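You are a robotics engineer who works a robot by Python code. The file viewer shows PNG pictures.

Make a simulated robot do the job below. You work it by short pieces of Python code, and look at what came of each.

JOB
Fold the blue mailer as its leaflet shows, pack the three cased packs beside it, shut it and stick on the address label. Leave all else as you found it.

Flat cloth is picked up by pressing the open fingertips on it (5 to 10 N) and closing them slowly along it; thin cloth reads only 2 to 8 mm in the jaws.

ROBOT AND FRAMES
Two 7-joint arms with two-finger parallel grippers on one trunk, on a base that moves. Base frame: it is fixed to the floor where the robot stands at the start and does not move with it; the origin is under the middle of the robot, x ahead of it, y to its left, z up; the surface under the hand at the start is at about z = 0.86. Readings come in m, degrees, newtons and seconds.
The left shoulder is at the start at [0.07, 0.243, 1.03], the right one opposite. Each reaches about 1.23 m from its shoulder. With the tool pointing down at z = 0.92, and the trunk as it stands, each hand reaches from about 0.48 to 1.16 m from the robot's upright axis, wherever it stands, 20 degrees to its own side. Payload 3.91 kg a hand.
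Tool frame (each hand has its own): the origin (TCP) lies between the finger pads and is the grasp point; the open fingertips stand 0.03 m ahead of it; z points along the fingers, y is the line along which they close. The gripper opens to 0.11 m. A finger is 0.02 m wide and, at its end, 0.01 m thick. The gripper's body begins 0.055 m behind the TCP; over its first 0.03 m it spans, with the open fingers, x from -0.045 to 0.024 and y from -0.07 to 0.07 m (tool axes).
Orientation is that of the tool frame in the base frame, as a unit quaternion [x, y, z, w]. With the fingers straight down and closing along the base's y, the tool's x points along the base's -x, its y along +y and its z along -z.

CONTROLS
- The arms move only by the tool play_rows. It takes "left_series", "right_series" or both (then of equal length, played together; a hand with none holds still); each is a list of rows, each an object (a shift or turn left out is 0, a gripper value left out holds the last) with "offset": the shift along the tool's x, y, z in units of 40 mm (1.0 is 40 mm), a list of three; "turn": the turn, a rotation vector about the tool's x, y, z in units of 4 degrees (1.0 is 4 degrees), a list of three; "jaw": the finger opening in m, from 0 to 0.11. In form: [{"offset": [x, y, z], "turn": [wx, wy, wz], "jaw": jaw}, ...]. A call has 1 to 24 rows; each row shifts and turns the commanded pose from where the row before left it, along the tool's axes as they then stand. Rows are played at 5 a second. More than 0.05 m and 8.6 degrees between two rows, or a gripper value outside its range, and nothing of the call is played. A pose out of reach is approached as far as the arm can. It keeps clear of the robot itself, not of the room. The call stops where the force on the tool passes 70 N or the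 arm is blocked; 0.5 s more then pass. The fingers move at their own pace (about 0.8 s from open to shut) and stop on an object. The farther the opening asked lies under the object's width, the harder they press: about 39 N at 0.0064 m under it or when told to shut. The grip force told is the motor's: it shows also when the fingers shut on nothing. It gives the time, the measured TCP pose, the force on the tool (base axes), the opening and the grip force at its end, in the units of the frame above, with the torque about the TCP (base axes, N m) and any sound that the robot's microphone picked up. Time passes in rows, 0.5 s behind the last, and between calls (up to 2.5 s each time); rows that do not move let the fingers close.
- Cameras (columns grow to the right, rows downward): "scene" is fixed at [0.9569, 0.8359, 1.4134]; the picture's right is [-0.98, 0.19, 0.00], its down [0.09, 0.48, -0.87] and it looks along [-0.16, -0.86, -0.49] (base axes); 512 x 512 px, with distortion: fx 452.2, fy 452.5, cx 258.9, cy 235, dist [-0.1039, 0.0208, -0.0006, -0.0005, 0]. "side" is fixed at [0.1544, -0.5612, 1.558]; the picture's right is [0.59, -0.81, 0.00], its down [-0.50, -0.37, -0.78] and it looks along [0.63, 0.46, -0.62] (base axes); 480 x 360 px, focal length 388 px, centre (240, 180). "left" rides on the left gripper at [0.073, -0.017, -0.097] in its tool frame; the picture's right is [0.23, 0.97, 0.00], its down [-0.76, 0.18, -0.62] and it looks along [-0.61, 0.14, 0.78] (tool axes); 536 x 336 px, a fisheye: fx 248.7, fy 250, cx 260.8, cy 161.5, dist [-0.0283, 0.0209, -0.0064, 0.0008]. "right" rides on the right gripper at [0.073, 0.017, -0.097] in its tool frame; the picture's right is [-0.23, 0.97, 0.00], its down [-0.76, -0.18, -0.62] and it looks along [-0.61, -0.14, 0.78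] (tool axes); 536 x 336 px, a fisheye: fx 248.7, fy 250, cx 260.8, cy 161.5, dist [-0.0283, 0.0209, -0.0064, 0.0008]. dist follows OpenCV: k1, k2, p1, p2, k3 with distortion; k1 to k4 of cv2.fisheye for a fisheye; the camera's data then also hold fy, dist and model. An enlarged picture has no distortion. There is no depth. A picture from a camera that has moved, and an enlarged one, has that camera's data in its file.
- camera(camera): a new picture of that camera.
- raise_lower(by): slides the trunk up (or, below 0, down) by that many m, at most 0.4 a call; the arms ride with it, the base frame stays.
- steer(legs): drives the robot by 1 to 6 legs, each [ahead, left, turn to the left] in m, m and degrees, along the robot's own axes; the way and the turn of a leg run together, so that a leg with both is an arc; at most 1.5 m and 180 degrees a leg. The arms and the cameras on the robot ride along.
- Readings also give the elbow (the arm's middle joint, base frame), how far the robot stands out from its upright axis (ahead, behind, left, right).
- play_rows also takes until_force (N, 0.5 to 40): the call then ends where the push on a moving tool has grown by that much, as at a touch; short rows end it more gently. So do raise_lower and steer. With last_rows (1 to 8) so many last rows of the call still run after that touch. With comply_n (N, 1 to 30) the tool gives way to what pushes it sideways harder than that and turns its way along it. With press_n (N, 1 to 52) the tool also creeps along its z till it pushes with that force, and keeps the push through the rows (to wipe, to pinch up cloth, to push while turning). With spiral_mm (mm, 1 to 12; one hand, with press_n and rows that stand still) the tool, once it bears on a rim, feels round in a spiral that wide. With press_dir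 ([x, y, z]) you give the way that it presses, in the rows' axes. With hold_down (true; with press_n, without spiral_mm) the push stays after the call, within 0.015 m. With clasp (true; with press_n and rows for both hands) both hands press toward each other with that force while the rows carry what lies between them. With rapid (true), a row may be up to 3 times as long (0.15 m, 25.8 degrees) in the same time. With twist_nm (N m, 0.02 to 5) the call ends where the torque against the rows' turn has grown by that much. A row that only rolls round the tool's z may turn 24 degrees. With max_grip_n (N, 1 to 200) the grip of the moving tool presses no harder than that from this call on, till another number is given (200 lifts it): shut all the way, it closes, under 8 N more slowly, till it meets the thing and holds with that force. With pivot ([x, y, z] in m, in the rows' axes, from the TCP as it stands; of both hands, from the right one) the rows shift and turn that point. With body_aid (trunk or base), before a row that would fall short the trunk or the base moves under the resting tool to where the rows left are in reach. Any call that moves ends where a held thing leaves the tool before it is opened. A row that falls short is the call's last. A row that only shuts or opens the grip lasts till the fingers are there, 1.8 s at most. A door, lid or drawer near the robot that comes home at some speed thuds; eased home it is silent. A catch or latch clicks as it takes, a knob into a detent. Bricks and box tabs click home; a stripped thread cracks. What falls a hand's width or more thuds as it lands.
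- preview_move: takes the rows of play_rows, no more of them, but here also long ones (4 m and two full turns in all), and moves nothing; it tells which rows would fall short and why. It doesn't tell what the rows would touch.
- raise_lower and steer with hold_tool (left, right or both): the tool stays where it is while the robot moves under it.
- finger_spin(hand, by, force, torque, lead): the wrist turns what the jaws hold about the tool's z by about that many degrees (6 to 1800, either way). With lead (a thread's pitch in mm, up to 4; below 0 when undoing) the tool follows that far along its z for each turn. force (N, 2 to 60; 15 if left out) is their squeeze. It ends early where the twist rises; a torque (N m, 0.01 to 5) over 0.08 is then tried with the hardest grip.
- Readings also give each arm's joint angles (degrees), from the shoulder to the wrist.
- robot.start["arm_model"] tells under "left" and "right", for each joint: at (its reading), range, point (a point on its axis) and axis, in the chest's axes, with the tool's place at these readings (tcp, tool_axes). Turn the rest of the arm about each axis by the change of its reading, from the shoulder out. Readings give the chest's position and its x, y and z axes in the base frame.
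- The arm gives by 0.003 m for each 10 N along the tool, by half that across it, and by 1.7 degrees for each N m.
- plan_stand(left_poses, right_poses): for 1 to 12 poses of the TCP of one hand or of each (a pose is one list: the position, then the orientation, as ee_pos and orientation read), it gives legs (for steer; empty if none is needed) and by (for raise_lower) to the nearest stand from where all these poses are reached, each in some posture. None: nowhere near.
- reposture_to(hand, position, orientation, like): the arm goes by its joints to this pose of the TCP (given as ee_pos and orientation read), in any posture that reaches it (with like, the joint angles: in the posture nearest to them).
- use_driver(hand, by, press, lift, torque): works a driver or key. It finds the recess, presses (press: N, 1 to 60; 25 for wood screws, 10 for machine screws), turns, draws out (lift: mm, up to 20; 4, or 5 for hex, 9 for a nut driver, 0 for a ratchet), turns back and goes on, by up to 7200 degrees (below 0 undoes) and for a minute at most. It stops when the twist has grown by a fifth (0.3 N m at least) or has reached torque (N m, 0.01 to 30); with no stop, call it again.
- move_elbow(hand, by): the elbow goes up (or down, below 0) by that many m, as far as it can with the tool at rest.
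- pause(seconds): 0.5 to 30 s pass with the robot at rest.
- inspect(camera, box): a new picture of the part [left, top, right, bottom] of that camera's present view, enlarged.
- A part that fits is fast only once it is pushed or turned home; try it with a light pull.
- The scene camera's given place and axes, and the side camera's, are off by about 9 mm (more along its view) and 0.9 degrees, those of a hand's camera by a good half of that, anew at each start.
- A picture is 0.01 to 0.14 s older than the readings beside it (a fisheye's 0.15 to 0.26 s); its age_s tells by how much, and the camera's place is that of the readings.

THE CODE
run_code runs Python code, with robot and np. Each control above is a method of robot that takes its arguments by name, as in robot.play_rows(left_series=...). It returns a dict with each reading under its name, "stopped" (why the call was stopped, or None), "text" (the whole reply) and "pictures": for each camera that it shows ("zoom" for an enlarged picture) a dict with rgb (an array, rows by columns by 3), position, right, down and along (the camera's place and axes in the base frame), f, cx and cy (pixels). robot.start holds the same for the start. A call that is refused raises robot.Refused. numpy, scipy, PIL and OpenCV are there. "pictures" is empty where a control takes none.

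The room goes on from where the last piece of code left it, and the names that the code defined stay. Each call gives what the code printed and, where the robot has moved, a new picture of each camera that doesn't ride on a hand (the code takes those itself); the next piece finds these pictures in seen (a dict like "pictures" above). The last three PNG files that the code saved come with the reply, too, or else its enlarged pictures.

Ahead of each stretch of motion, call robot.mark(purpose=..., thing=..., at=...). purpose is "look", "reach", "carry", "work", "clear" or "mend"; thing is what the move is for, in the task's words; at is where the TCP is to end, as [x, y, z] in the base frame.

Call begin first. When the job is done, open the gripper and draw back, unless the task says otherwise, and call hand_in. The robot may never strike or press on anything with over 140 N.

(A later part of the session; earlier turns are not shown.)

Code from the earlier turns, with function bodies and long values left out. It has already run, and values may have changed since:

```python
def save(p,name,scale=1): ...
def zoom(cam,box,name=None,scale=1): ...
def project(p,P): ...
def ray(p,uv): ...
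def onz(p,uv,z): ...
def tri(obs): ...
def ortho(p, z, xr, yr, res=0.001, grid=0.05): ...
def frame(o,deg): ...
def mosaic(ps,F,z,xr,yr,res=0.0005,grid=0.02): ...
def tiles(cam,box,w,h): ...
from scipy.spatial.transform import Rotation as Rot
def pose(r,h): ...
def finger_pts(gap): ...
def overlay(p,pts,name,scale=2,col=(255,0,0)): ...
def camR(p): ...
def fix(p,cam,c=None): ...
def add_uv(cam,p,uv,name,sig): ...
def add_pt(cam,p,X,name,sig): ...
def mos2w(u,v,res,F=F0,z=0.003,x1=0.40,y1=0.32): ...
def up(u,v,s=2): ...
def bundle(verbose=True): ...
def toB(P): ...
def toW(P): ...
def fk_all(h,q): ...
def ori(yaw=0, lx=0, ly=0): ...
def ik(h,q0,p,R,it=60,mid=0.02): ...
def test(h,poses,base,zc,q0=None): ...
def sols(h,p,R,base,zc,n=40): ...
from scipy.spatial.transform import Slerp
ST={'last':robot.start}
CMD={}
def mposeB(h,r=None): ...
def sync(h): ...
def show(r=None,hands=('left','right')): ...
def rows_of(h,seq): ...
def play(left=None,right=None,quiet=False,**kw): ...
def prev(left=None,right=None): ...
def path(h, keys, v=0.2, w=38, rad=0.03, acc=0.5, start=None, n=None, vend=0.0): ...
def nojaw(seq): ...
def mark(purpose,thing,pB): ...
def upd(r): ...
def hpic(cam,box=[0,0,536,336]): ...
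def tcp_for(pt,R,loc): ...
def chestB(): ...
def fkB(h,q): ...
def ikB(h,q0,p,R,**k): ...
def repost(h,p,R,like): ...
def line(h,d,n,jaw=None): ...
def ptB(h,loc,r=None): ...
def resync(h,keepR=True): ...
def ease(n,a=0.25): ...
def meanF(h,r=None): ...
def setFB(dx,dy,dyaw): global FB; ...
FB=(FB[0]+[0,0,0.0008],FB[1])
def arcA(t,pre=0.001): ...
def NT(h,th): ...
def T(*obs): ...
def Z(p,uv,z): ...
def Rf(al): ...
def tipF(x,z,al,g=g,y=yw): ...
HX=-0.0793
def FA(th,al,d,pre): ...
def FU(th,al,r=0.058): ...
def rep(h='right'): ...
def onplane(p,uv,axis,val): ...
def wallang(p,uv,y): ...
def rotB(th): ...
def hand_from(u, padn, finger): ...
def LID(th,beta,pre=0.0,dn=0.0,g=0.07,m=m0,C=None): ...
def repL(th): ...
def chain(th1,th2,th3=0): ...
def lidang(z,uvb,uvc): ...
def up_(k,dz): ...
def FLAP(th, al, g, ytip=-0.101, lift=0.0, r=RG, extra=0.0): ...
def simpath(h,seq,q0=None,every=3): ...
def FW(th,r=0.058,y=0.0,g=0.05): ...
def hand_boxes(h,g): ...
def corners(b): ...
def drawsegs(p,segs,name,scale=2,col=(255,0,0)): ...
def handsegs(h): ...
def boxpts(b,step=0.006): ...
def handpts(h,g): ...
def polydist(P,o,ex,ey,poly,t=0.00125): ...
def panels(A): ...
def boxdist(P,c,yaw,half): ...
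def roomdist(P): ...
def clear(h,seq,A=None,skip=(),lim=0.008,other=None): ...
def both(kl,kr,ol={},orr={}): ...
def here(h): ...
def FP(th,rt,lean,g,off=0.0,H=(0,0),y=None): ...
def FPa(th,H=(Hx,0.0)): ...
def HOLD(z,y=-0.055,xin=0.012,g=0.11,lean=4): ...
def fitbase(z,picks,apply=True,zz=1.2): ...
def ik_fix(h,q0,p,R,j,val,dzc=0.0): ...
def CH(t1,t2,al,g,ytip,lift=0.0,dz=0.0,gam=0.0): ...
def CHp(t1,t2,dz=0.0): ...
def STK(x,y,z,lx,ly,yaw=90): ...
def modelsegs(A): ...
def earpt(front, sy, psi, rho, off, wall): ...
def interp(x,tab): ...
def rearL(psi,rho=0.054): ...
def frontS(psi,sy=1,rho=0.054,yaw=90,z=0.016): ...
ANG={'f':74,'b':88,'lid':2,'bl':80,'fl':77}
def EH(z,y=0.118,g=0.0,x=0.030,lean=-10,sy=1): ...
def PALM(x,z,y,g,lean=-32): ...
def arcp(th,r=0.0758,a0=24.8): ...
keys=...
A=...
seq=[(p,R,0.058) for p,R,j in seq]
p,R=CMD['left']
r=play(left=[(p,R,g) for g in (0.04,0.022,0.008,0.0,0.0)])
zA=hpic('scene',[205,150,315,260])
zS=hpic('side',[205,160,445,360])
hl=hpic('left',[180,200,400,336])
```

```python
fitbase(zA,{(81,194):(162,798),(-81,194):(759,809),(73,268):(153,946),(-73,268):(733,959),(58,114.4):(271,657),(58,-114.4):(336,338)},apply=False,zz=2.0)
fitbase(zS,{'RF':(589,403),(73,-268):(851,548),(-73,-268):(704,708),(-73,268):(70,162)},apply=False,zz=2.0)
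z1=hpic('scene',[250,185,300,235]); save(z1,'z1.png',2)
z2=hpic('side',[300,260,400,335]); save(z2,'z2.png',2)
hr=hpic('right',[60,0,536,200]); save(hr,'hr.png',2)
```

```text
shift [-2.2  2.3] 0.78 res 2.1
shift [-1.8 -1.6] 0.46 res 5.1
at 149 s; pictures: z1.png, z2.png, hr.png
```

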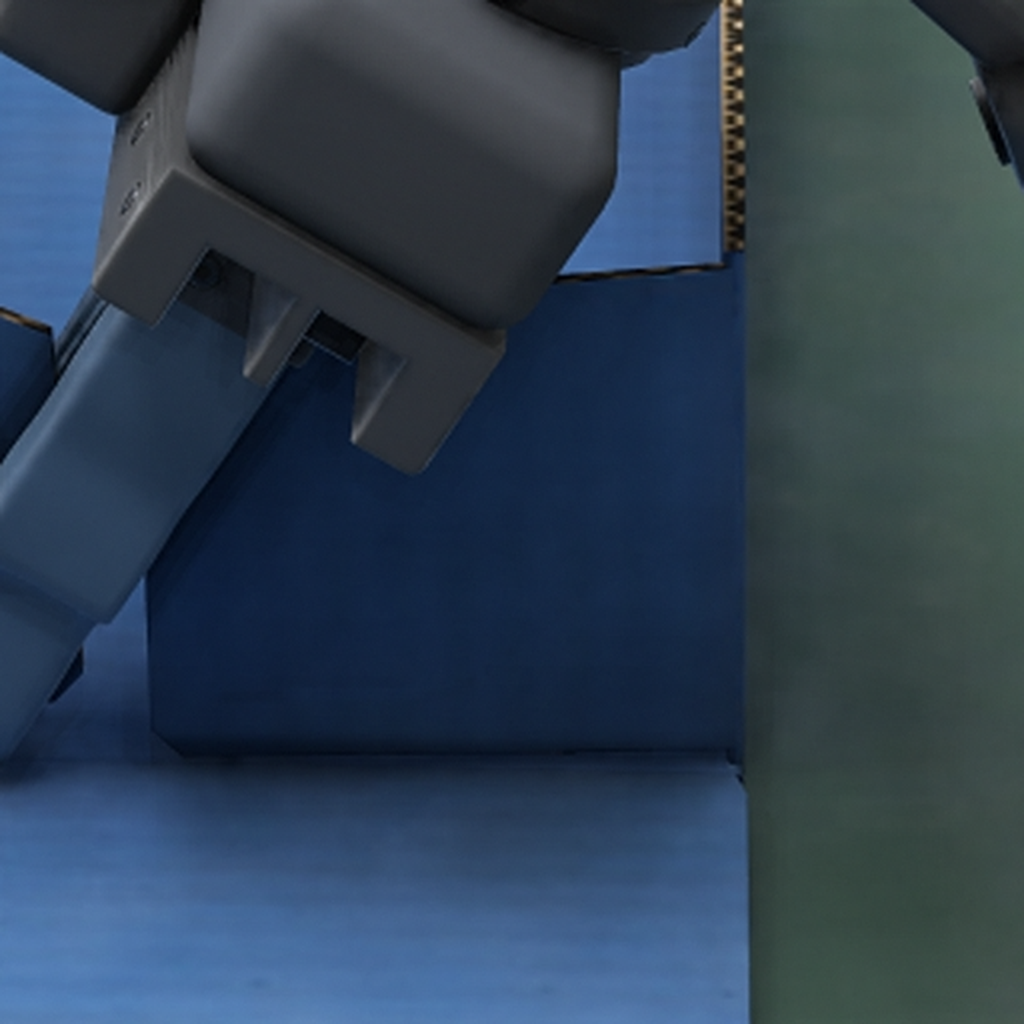

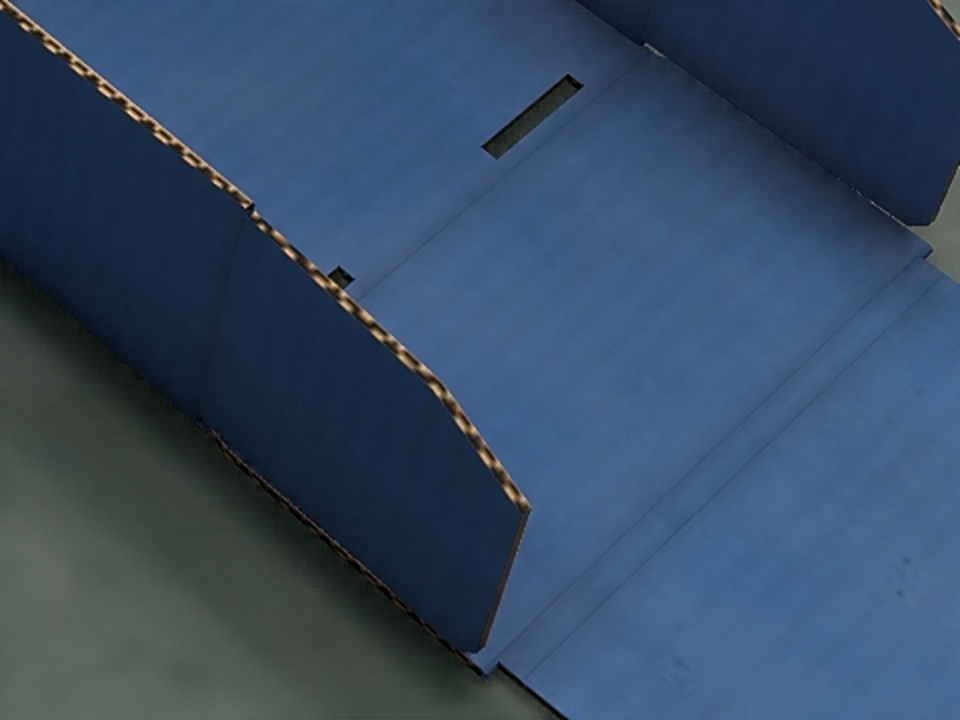

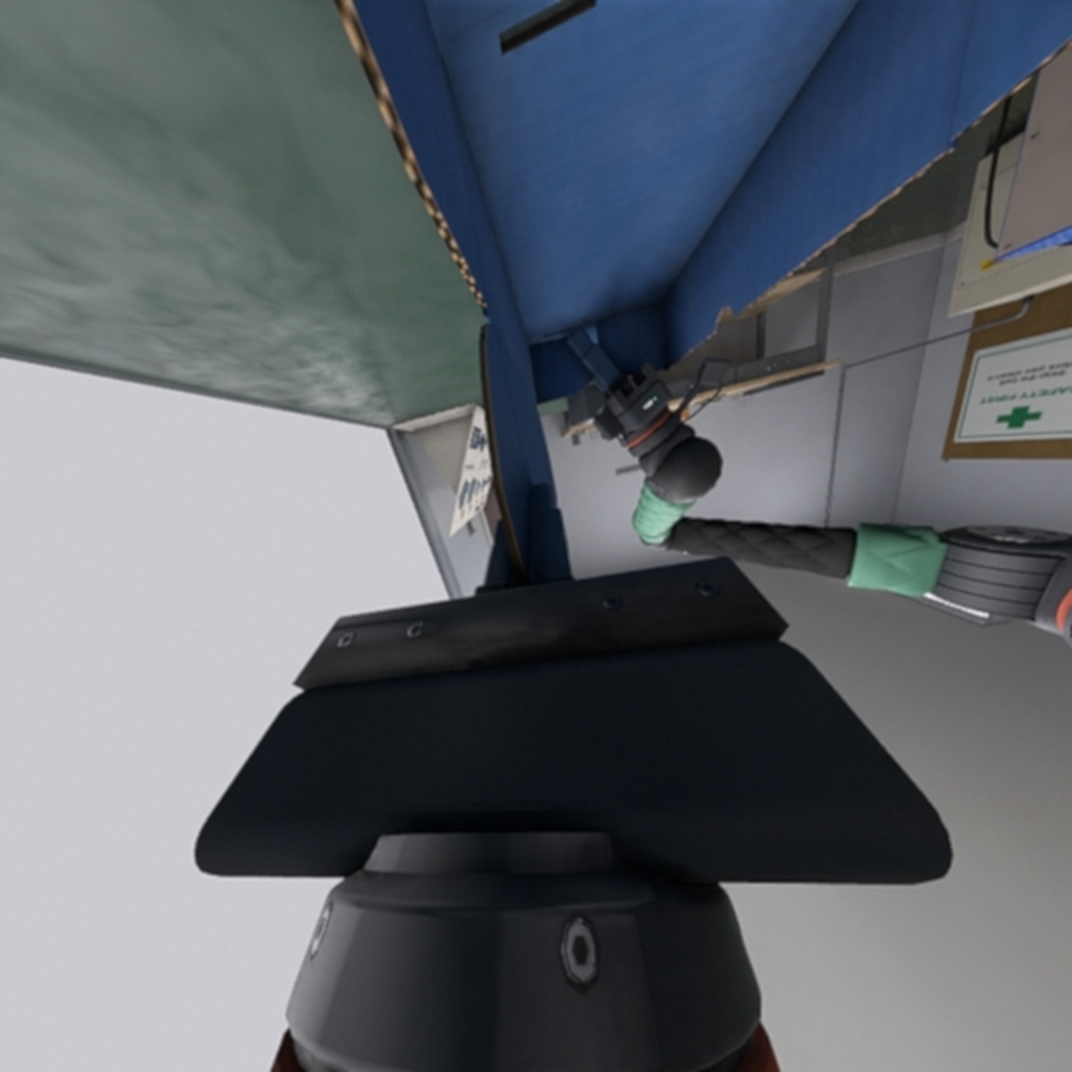

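```python
p,R=CMD['left']; k=EH(0.0057,0.119,0.008,x=0.0125,lean=-27.5)
seq=[(p,R,0.008)]+path('left',[k],v=0.03,w=12,acc=0.3,start=(p,R,0.008))+[(k[0],k[1],0.0)]*3
print(len(seq))
mark('work','mailer: left ears and front wall',k[0])
r=play(left=seq)
z1=hpic('scene',[220,185,300,235]); save(z1,'z1.png',2)
zS=hpic('side',[205,160,445,360]); save(zS,'zS.png',2)
print(np.round(ptB('left',[0,0,0.03])*1000,1))
```

```text
8
left p [  1.6 117.9  33.7] err [ 2.9 -1.1  1.4] [-0.   0.2 -0.2] F [ 1.71 -3.07  7.6 ] M [ 0.31 -0.74  0.21] gap 0.0023 grip 39.0 q [  88   48 -121  118 -140   61  -85]
right p [  83.9 -126.6  170. ] err [-0.5  2.5  1.5] [0.  0.4 0.1] F [-0.31  4.46  5.3 ] M [-1.1   0.11  0.11] gap 0.0024 grip 39.2 q [ 56  37 -66  92 124 -51 -68]
  | left joints allow a turn about the tool's z of: [100.0, -310.0] / stops so far: 1
[ 15.3 117.8   7. ]
at 153 s; pictures: scene, side, z1.png, zS.png
```

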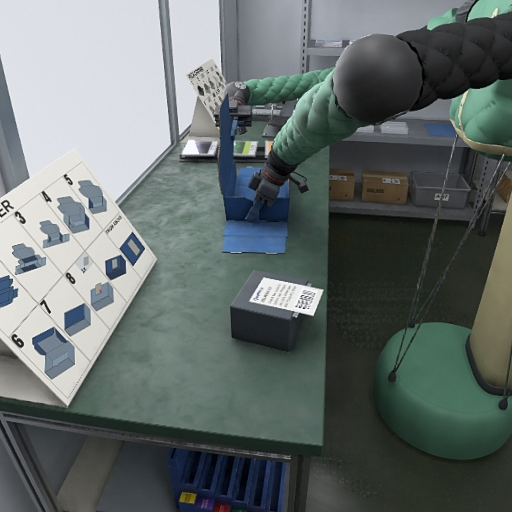

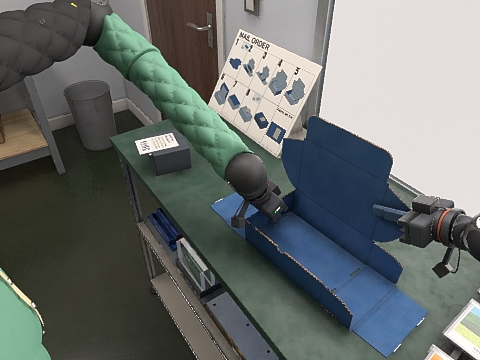

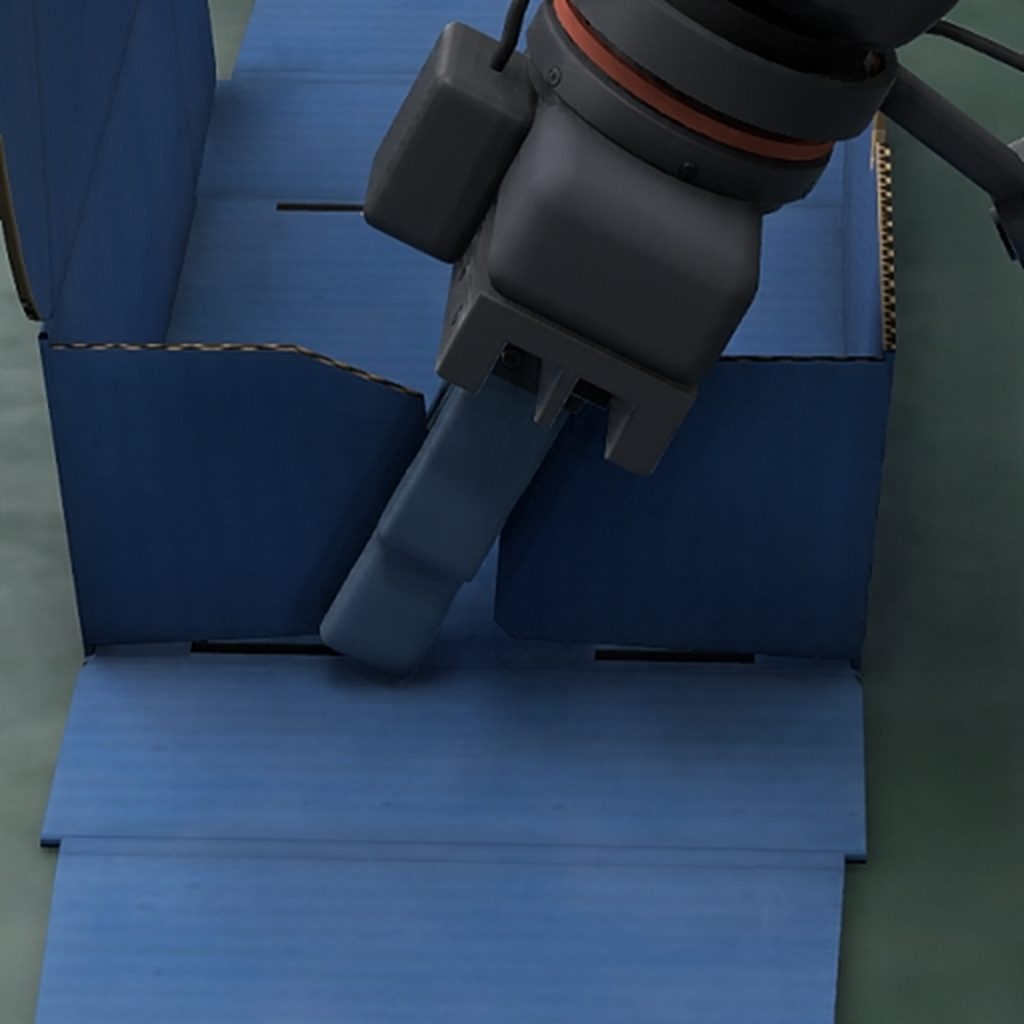

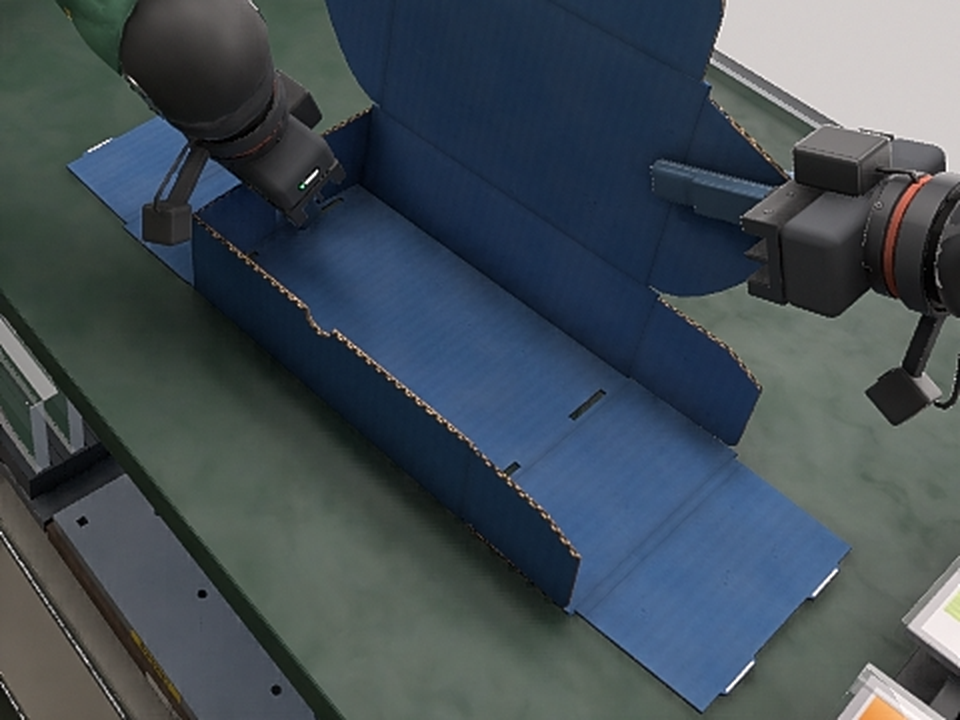

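```python
fitbase(z1,{(58,114.4):(192,648),(-26,114.4):(595,655),(-58,114.4):(754,658),(58,-114.4):(277,207)},apply=False,zz=1.5)
fitbase(zS,{'RF':(587,405),(-26,-114.4):(517,464),(58,114.4):(342,198)},apply=False,zz=1.5)
print(Z(zS,(849,548),2),Z(zS,(703,710),2),Z(zS,(66,164),2))
print(onplane(z1,(890,355),1,0.118),onplane(z1,(858,666),1,0.118),onplane(z1,(44,340),1,0.118),onplane(z1,(88,655),1,0.118))
```

```text
shift [-3.9 -0.1] 1.0 res 0.8
shift [-4.2 -0.8] 0.7 res 0.3
[  71.5 -271.1    2. ] [ -72.2 -273.7    2. ] [-81.1 271.    2. ]
[-0.08996678  0.118       0.07322373] [-0.0855846  0.118      0.0029505] [0.07957728 0.118      0.07219022] [0.07340217 0.118      0.00080905]
at 153 s; pictures: none, as the robot has not moved
```

```python
setFB(-0.0042,-0.0004,0.9); ANG.update(f=86,b=85.5,fl=90,bl=90,lid=2)
LR=[(-30,0,-45),(20,0,-45),(45,-4,-40),(70,-8,-28),(100,-14,-15),(135,-20,-5),(175,-22,0)]
def rearR(psi,rho=0.054,z=0.018,off=0.0135):
    c=earpt(False,-1,psi,rho,off,ANG['b']); lx,ly=interp(psi,LR); return STK(c[0],c[1],z,lx,ly,0)
LFr=[(-30,-10,-8),(20,-7,-10),(60,-2,-12),(100,3,-10),(135,4,-4),(175,3,0)]
def frontR(psi,rho=0.054,z=0.016,off=0.0135):
    c=earpt(True,-1,psi,rho,off,ANG['f']); lx,ly=interp(psi,LFr); return STK(c[0],c[1],z,lx,ly,0)
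p,R=CMD['right']
k1=(p-R[:,2]*0.09+[0.002,0,0],R,0.04)
Rm=Slerp([0,1],Rot.from_matrix([R,ori(0,0,-45)]))([0.75]).as_matrix()[0]
k2=(tcp_for([0.108,-0.215,0.10],Rm,[0,0,0.03]),Rm,0.01)
k3=STK(0.108,-0.178,0.024,0,-45,0)
keys=[k1,k2,k3]+[rearR(a) for a in (-4,15,30,45,60,75,90,105,120,135,150,165)]
seqA=[(p,R,0.04)]*2+path('right',keys,v=[0.15,0.2,0.13,0.06]+[0.07]*11,w=40,rad=[0.03,0.04,0.012]+[0.007]*11,start=(p,R,0.04))
print(len(seqA)); q=simpath('right',seqA,every=3)
def psi_of(s,front):
    t=s[0]+s[1]@[0,0,0.03]; d=t[:2]-[(-0.0793 if front else 0.0793),-0.118]; sx=1 if front else -1
    a=np.degrees(np.arctan2(sx*d[0],-d[1])); a=a+360 if a<-90 else a
    return max(0,a+14) if t[2]<0.04 and np.hypot(*d)<0.07 else 0
clear('right',seqA[2:],[dict(ANG,br=psi_of(s,False)) for s in seqA[2:]],other=here('left'),lim=0.012); prev(right=seqA)
```

```text
34
0 [  87. -130.  169.] [ 53  36 -62  90 121 -54 -68] err 0 0 elb [-0.32 -0.61  0.22] wr [ 0.08 -0.31  0.24]
3 [  87. -151.  177.] [ 48  34 -53  90 116 -60 -65] err 0 0 elb [-0.34 -0.6   0.19] wr [ 0.08 -0.33  0.24]
6 [  90. -214.  188.] [ 45  36 -46  90 113 -65 -59] err 0 0 elb [-0.36 -0.61  0.18] wr [ 0.08 -0.39  0.26]
9 [  95. -225.  165.] [ 45  37 -47  91 107 -65 -34] err 0 0 elb [-0.36 -0.62  0.19] wr [ 0.08 -0.39  0.26]
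12 [ 101. -231.  137.] [ 47  37 -50  90 101 -66 -10] err 0 0 elb [-0.36 -0.62  0.2 ] wr [ 0.08 -0.38  0.25]
15 [ 107. -224.   94.] [ 48  36 -54  86  97 -68  12] err 0 0 elb [-0.34 -0.61  0.2 ] wr [ 0.1  -0.37  0.22]
18 [ 101. -194.   41.] [ 48  33 -57  84  94 -68  27] err 0 0 elb [-0.33 -0.58  0.18] wr [ 0.1  -0.33  0.18]
21 [  61. -190.   40.] [ 46  36 -59  91  90 -65  32] err 0 0 elb [-0.35 -0.61  0.18] wr [ 0.06 -0.32  0.18]
24 [  31. -164.   44.] [ 50  37 -66 100  72 -66  47] err 0 0 elb [-0.34 -0.61  0.2 ] wr [ 0.01 -0.26  0.21]
27 [  18. -126.   46.] [ 54  34 -74 105  55 -73  61] err 0 0 elb [-0.31 -0.59  0.22] wr [-0.03 -0.17  0.22]
30 [ 26. -87.  46.] [ 58  28 -80 104  45 -79  68] err 0 0 elb [-0.27 -0.55  0.23] wr [-0.04 -0.1   0.22]
33 [ 42. -70.  46.] [ 61  26 -83 101  44 -80  70] err 0 0 elb [-0.24 -0.53  0.25] wr [-0.03 -0.07  0.22]
clear right {'base/tip': (np.float64(11.8), 26), 'dustr/rail': (np.float64(11.9), 0), 'earbr/fing': (np.float64(-1.1), 17), 'earbr/tip': (np.float64(-1.1), 19), 'outr/tip': (np.float64(9.4), 19), 'table/tip': (np.float64(11.4), 19)}
preview: every row is in reach
at 153 s; pictures: scene, side
```

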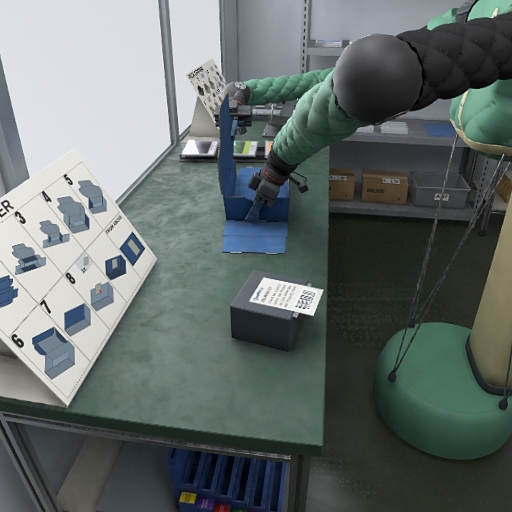

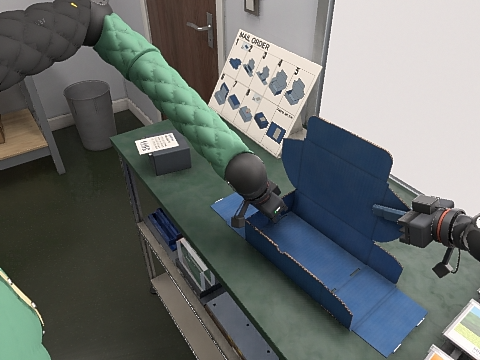

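```python
p,R=CMD['right']
k3=STK(0.104,-0.175,0.020,0,-45,0)
seqA=[(p,R,0.04)]*2+path('right',[k1,k2,k3],v=[0.15,0.2,0.13],w=40,rad=[0.03,0.04],start=(p,R,0.04))
clear('right',seqA[2:],ANG,lim=0.012)
mark('reach','mailer: right rear ear',k3[0])
r=play(right=seqA); print(toB(r['right_elbow']))
zS=hpic('side',[205,160,445,360]); save(zS,'zS.png',2)
hr=hpic('right'); save(hr,'hr.png',2)
zA=hpic('scene',[205,150,315,260]); save(zA,'zA.png',2)
```

```text
clear right {'dustr/rail': (np.float64(11.7), 0), 'earbr/fing': (np.float64(7.9), 16), 'earbr/tip': (np.float64(8.8), 15)}
left p [  6.  118.5  34.5] err [ 1.3 -0.8  2.2] [-0.1 -0.2 -0.3] F [-1.72  0.31  7.9 ] M [ 0.09 -0.26 -0.04] gap 0.002 grip 39.1 q [  88   49 -121  118 -140   61  -85]
right p [ 104.7 -195.8   42. ] err [0.7 0.4 0.8] [-0.1 -0.2  0.2] F [-0.26  0.25  0.1 ] M [ 0.01 -0.01  0.01] gap 0.0 grip 29.8 q [ 69  38 -91  85 118 -49  21]
  | right joints allow a turn about the tool's z of: [180.0, -190.0] / stops so far: 1
[-0.28472068 -0.63046816  0.3259    ]
at 158 s; pictures: scene, side, zS.png, hr.png, zA.png
```

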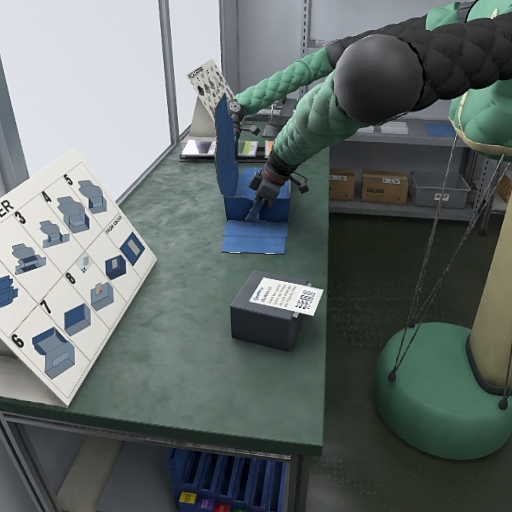

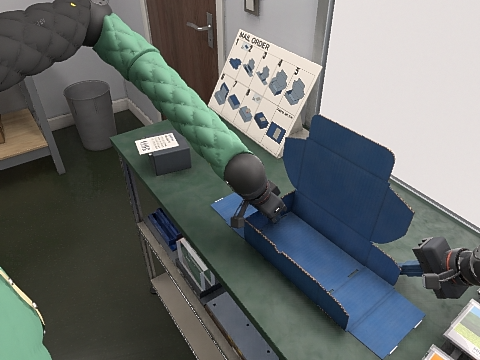

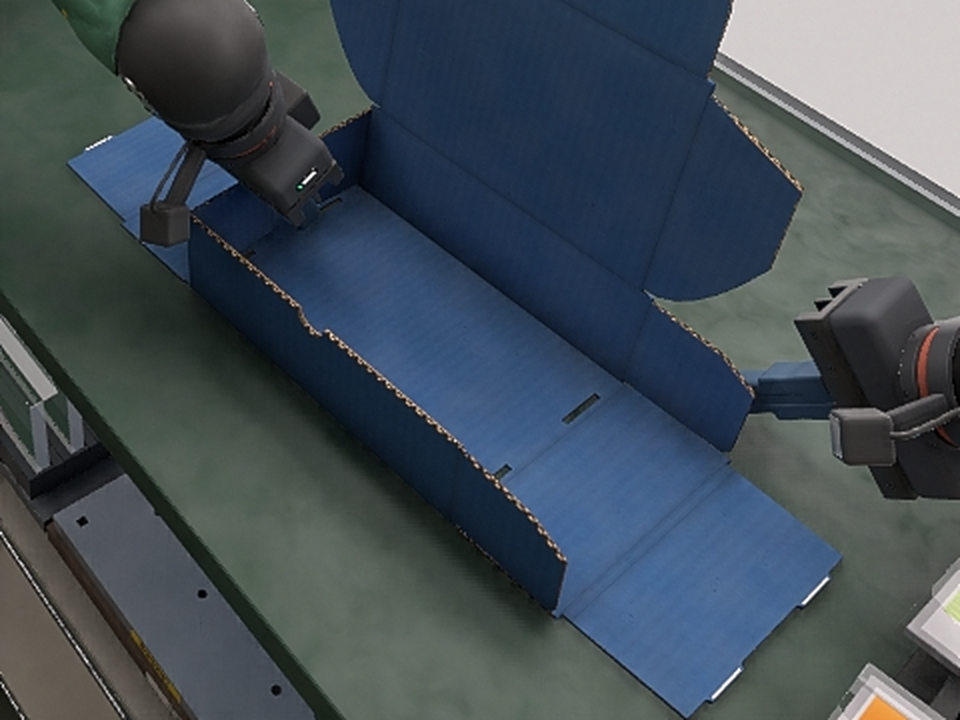

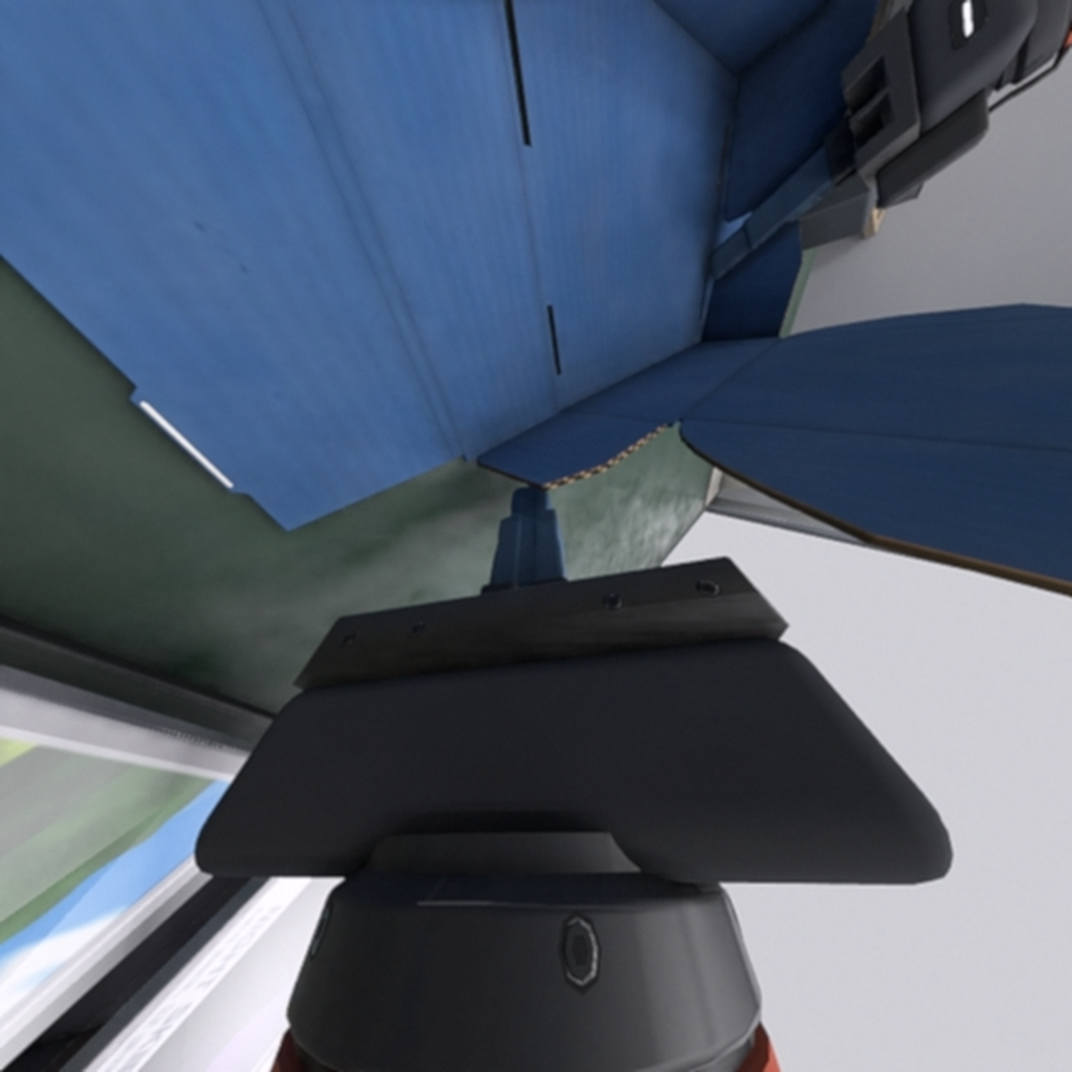

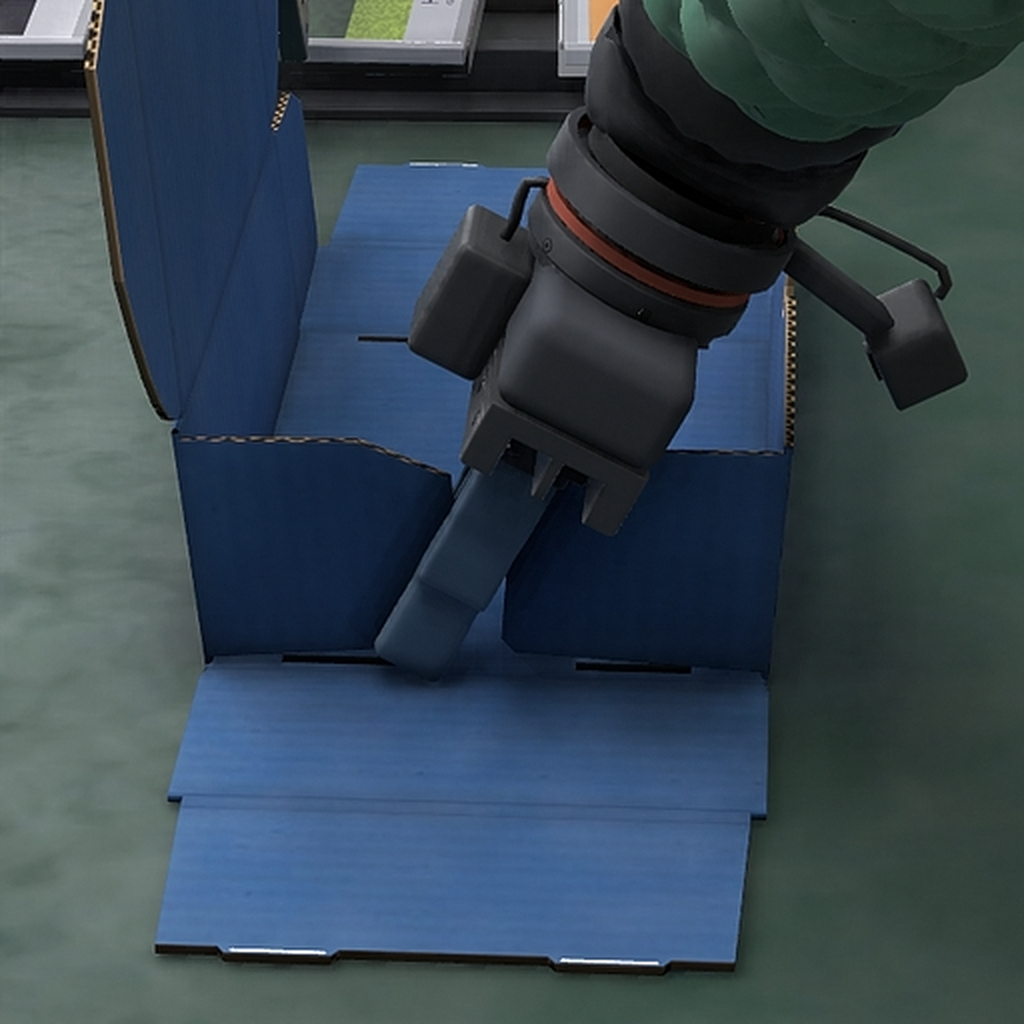

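```python
fitbase(zA,{(58,114.4):(283,658),(-26,114.4):(577,665),(-58,114.4):(691,669),(58,-114.4):(359,339)},apply=False,zz=1.5)
fitbase(zS,{'RF':(580,408),(-26,-114.4):(508,467),(58,114.4):(339,200)},apply=False,zz=1.5)
print(Z(hr,(527,145),1.5),Z(hr,(549,306),1.5),Z(hr,(559,374),1.5))
fitbase(zA,{(58,114.4):(283,658),(-26,114.4):(577,665),(-58,114.4):(691,669),(58,-114.4):(359,339)},apply=True,zz=1.5)
ANG.update(lid=-3,f=85,b=85)
keys=[rearR(a) for a in (0,15,30,45,60,75,90,105,120,135,150,167)]
seq=path('right',keys,v=[0.05]+[0.07]*9+[0.05,0.04],w=40,rad=0.007)
seq+=seq[-1:]*2
mark('work','mailer: right rear ear',seq[-1][0])
r=play(right=seq); print(meanF('right'),meanF('left'))
zS=hpic('side',[205,160,445,360]); save(zS,'zS.png',2)
hr=hpic('right'); save(hr,'hr.png',2)
zA=hpic('scene',[205,150,315,260]); save(zA,'zA.png',2)
```

```text
shift [-3.2  1.2] -1.03 res 1.3
shift [-4.3  1. ] -0.85 res 0.7
[ -30.1 -117.6    1.5] [  20.6 -118.5    1.5] [  52.2 -118.4    1.5]
shift [-3.2  1.2] -1.03 res 1.3
left p [  8.  117.8  34.3] err [ 2.1 -0.5  2. ] [-0.1 -0.2 -0.2] F [-0.44  0.09 10.1 ] M [0.1  0.06 0.03] gap 0.002 grip 38.9 q [  88   49 -121  118 -140   61  -85]
right p [ 43.8 -68.7  44.2] err [-0.3  0.3 -1.7] [-0.2  0.3  0.1] F [-0.51  0.39  0.5 ] M [ 0.03 -0.01  0.01] gap 0.0 grip 30.2 q [  86   22 -114  103   56  -63   89]
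  | right joints allow a turn about the tool's z of: [150.0, -280.0] / stops so far: 1
[-0.59387489 -0.05926734  0.11      ] [ 0.56275125 -0.4235694   8.78      ]
at 163 s; pictures: scene, side, zS.png, hr.png, zA.png
```

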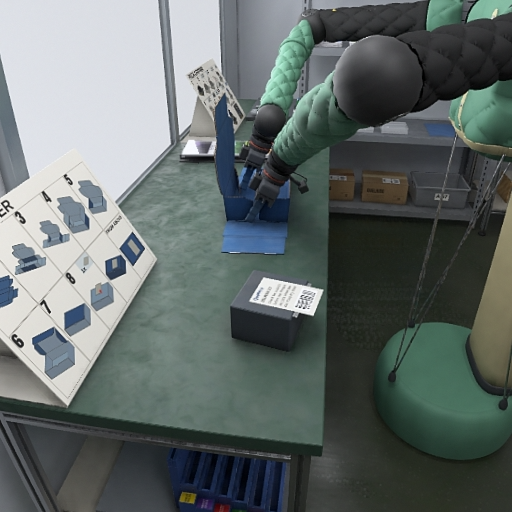

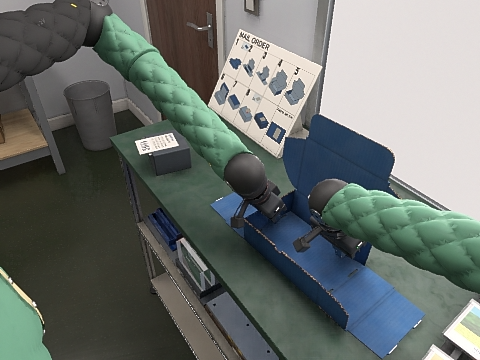

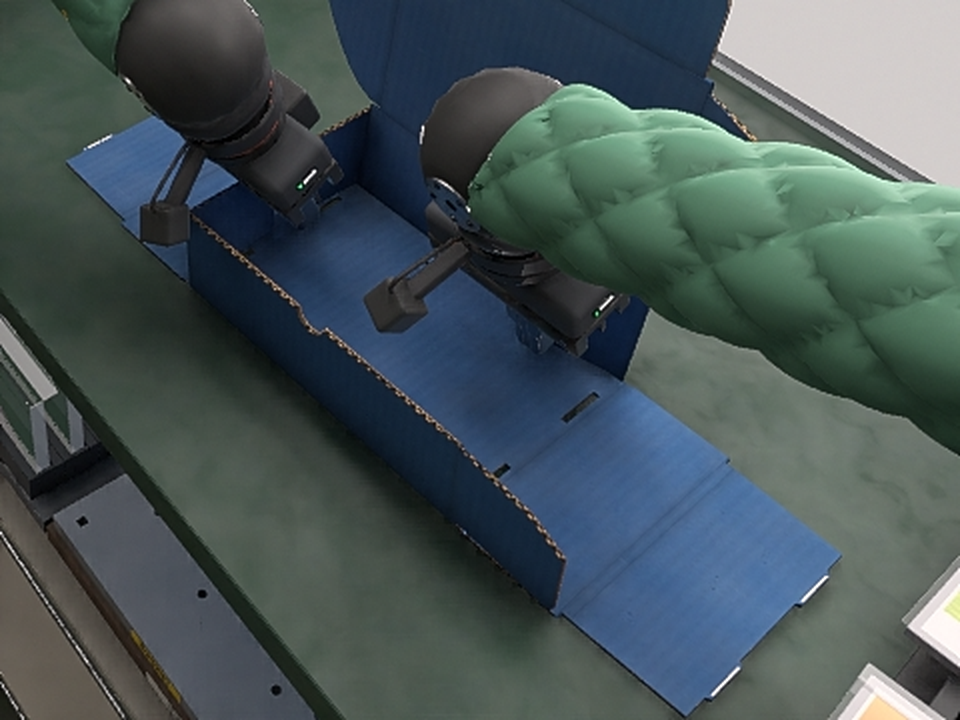

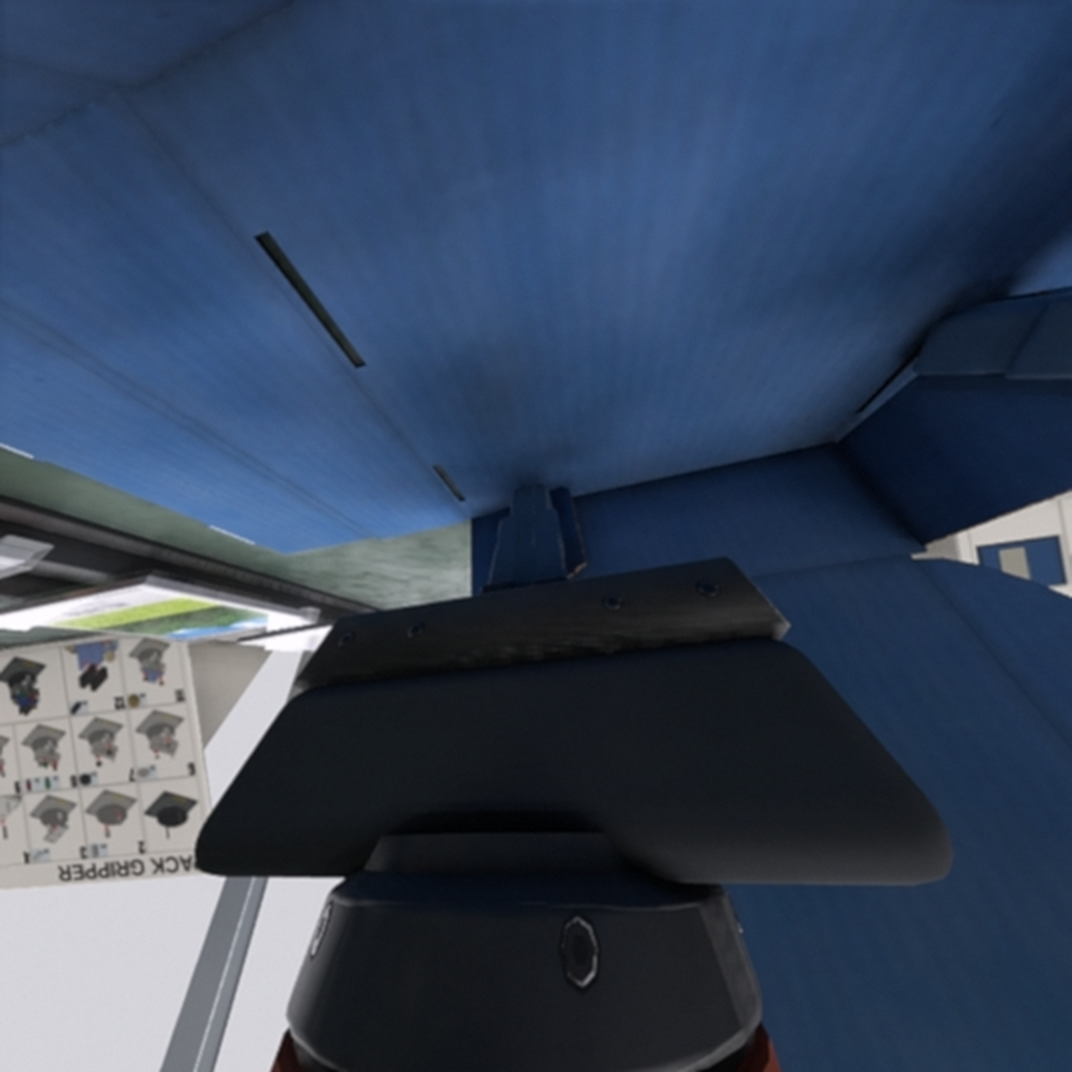

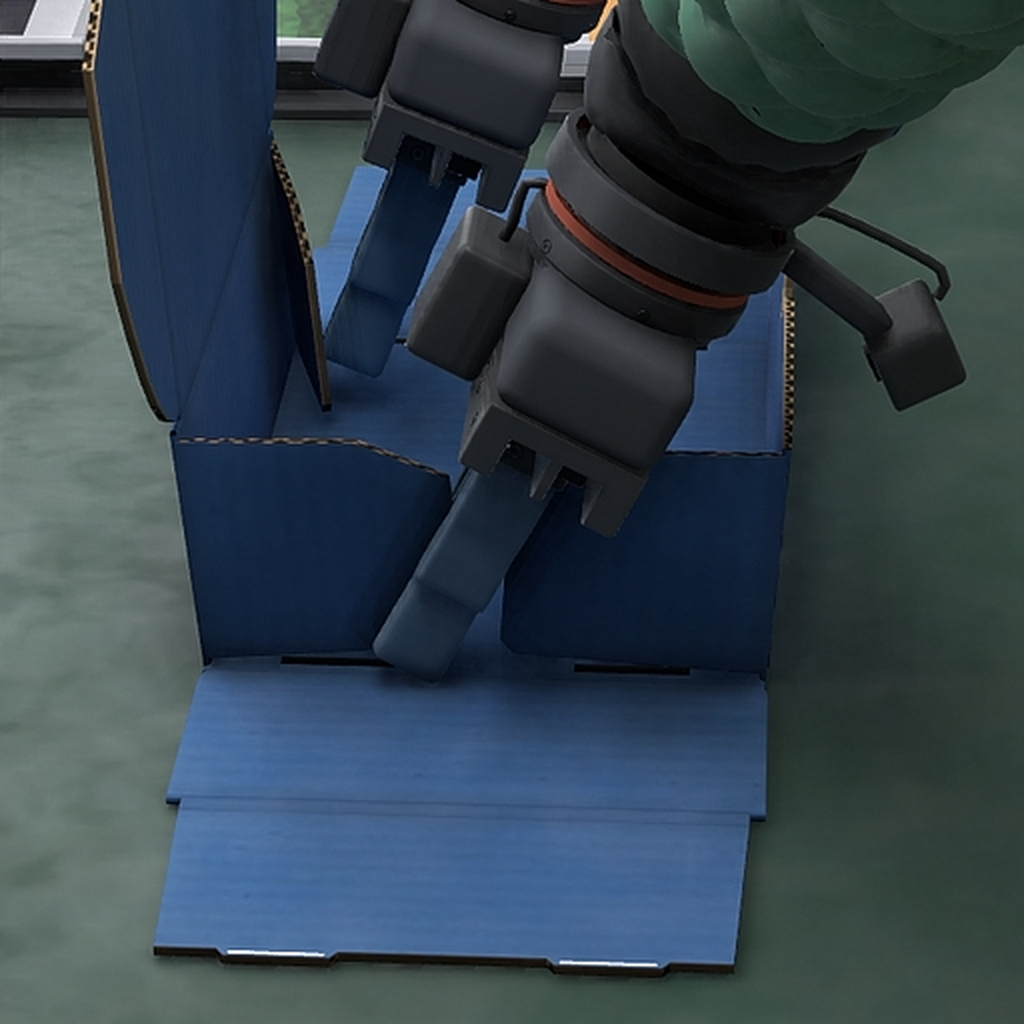

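```python
X=T((zA,(326,404)),(hr,(568,490))); print(X, 180-np.degrees(np.arctan2(79.3-X[0][0],X[0][1]+118)))
s1=path('right',[rearR(174)],v=0.025,acc=0.25)
keys=[rearR(a) for a in (150,130,110,90,78)]+[STK(-0.03,-0.19,0.018,-8,-14,0),STK(-0.072,-0.218,0.018,-9,-10,0),STK(-0.106,-0.208,0.017,-9,-9,0),frontR(-9)]
s2=path('right',keys,v=[0.08]*5+[0.14,0.14,0.12,0.08],w=40,rad=[0.008]*5+[0.02,0.016,0.016],start=s1[-1])
seq=s1+s2; print(len(seq))
clear('right',s2,ANG,other=here('left'),lim=0.012,skip=('earbr',)); simpath('right',seq,every=5)
mark('work','mailer: right rear ear',s1[-1][0]); r=play(right=s1+s1[-1:]); print(meanF('right'))
z0=hpic('scene',[215,160,265,210]); save(z0,'z0.png',1)
mark('reach','mailer: right front ear',s2[-1][0]); r=play(right=s2)
zS=hpic('side',[205,160,445,360]); save(zS,'zS.png',2)
zA=hpic('scene',[205,150,315,260]); save(zA,'zA.png',2)
```

```text
(array([ 62.4, -47.4,   8.3]), array([0.9, 0.9])) 166.53803512370857
20
clear right {'b/tip': (np.float64(11.8), 0), 'base/tip': (np.float64(11.7), 4), 'earfr/fing': (np.float64(8.6), 12), 'earfr/tip': (np.float64(9.2), 12), 'outr/tip': (np.float64(10.9), 7)}
0 [ 45. -68.  46.] [  82   23 -110  101   55  -65   86] err 0 0 elb [-0.17 -0.51  0.41] wr [-0.02 -0.07  0.22]
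5 [ 29. -83.  46.] [ 72  28 -96 104  51 -71  79] err 0 0 elb [-0.21 -0.55  0.33] wr [-0.04 -0.1   0.22]
10 [  18. -161.   45.] [ 62  40 -84 104  71 -59  58] err 0 0 elb [-0.29 -0.64  0.29] wr [-0.01 -0.23  0.22]
15 [ -99. -216.   47.] [ 61  48 -86 120  59 -73  69] err 0 0 elb [-0.35 -0.69  0.3 ] wr [-0.13 -0.25  0.23]
19 [-107. -174.   45.] [ 60  43 -86 120  57 -76  73] err 0 0 elb [-0.32 -0.66  0.28] wr [-0.14 -0.2   0.23]
left p [  8.  117.9  34.3] err [ 2.2 -0.3  2. ] [-0.3  0.1 -0.1] F [-1.02 -0.47  6.7 ] M [ 0.09 -0.44  0.05] gap 0.002 grip 39.2 q [  88   49 -121  118 -140   61  -85]
right p [ 48.9 -64.6  45.6] err [-1.2  1.2 -0.2] [ 0.1  0.  -0.2] F [ 0.27 -0.65 -0.1 ] M [-0.02  0.03  0.01] gap 0.0 grip 30.4 q [  86   22 -114  102   56  -63   89]
  | right joints allow a turn about the tool's z of: [150.0, -280.0] / stops so far: 1
Traceback (most recent call last):
  File "code100", line 8, in <module>
    mark('work','mailer: right rear ear',s1[-1][0]); r=play(right=s1+s1[-1:]); print(meanF('right'))
                                                                                     ~~~~~^^^^^^^^^
  File "code28", line 4, in meanF
    def meanF(h,r=None): return np.array((r or ST['last'])[h+'_mean force'])@FB[1]
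                                         ~~~~~~~~~~~~~~~~~^^^^^^^^^^^^^^^^^
KeyError: 'right_mean force'
at 164 s; pictures: scene, side
```

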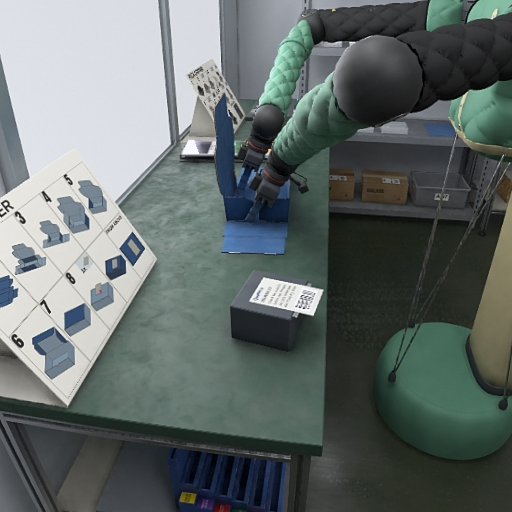

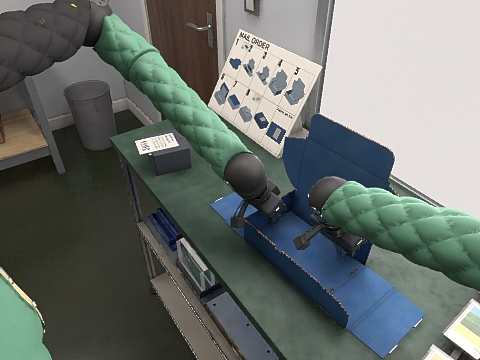

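```python
def meanF(h,r=None):
    r=r or ST['last']; return np.round(np.array(r.get(h+'_mean force',r[h+'_contact_force']))@FB[1],2)
z0=hpic('scene',[215,160,265,210]); save(z0,'z0.png',1)
mark('reach','mailer: right front ear',s2[-1][0]); r=play(right=s2)
zS=hpic('side',[205,160,445,360]); save(zS,'zS.png',2)
zA=hpic('scene',[205,150,315,260]); save(zA,'zA.png',2)
```

```text
left p [  7.6 117.4  34.3] err [ 1.8 -0.9  2. ] [-0.2 -0.1 -0.4] F [-1.05  0.45  7.5 ] M [ 0.14 -0.49  0.  ] gap 0.002 grip 38.5 q [  88   49 -121  118 -140   61  -85]
right p [-106.3 -173.5   44.8] err [ 0.3  0.3 -0.5] [-0.1  0.2  0.1] F [ 0.39 -0.31 -0.1 ] M [ 0.    0.03 -0.01] gap 0.0 grip 30.2 q [  86   40 -116  121   62  -58   85]
  | right joints allow a turn about the tool's z of: [100.0, -270.0] / stops so far: 1
at 168 s; pictures: scene, side, z0.png, zS.png, zA.png
```

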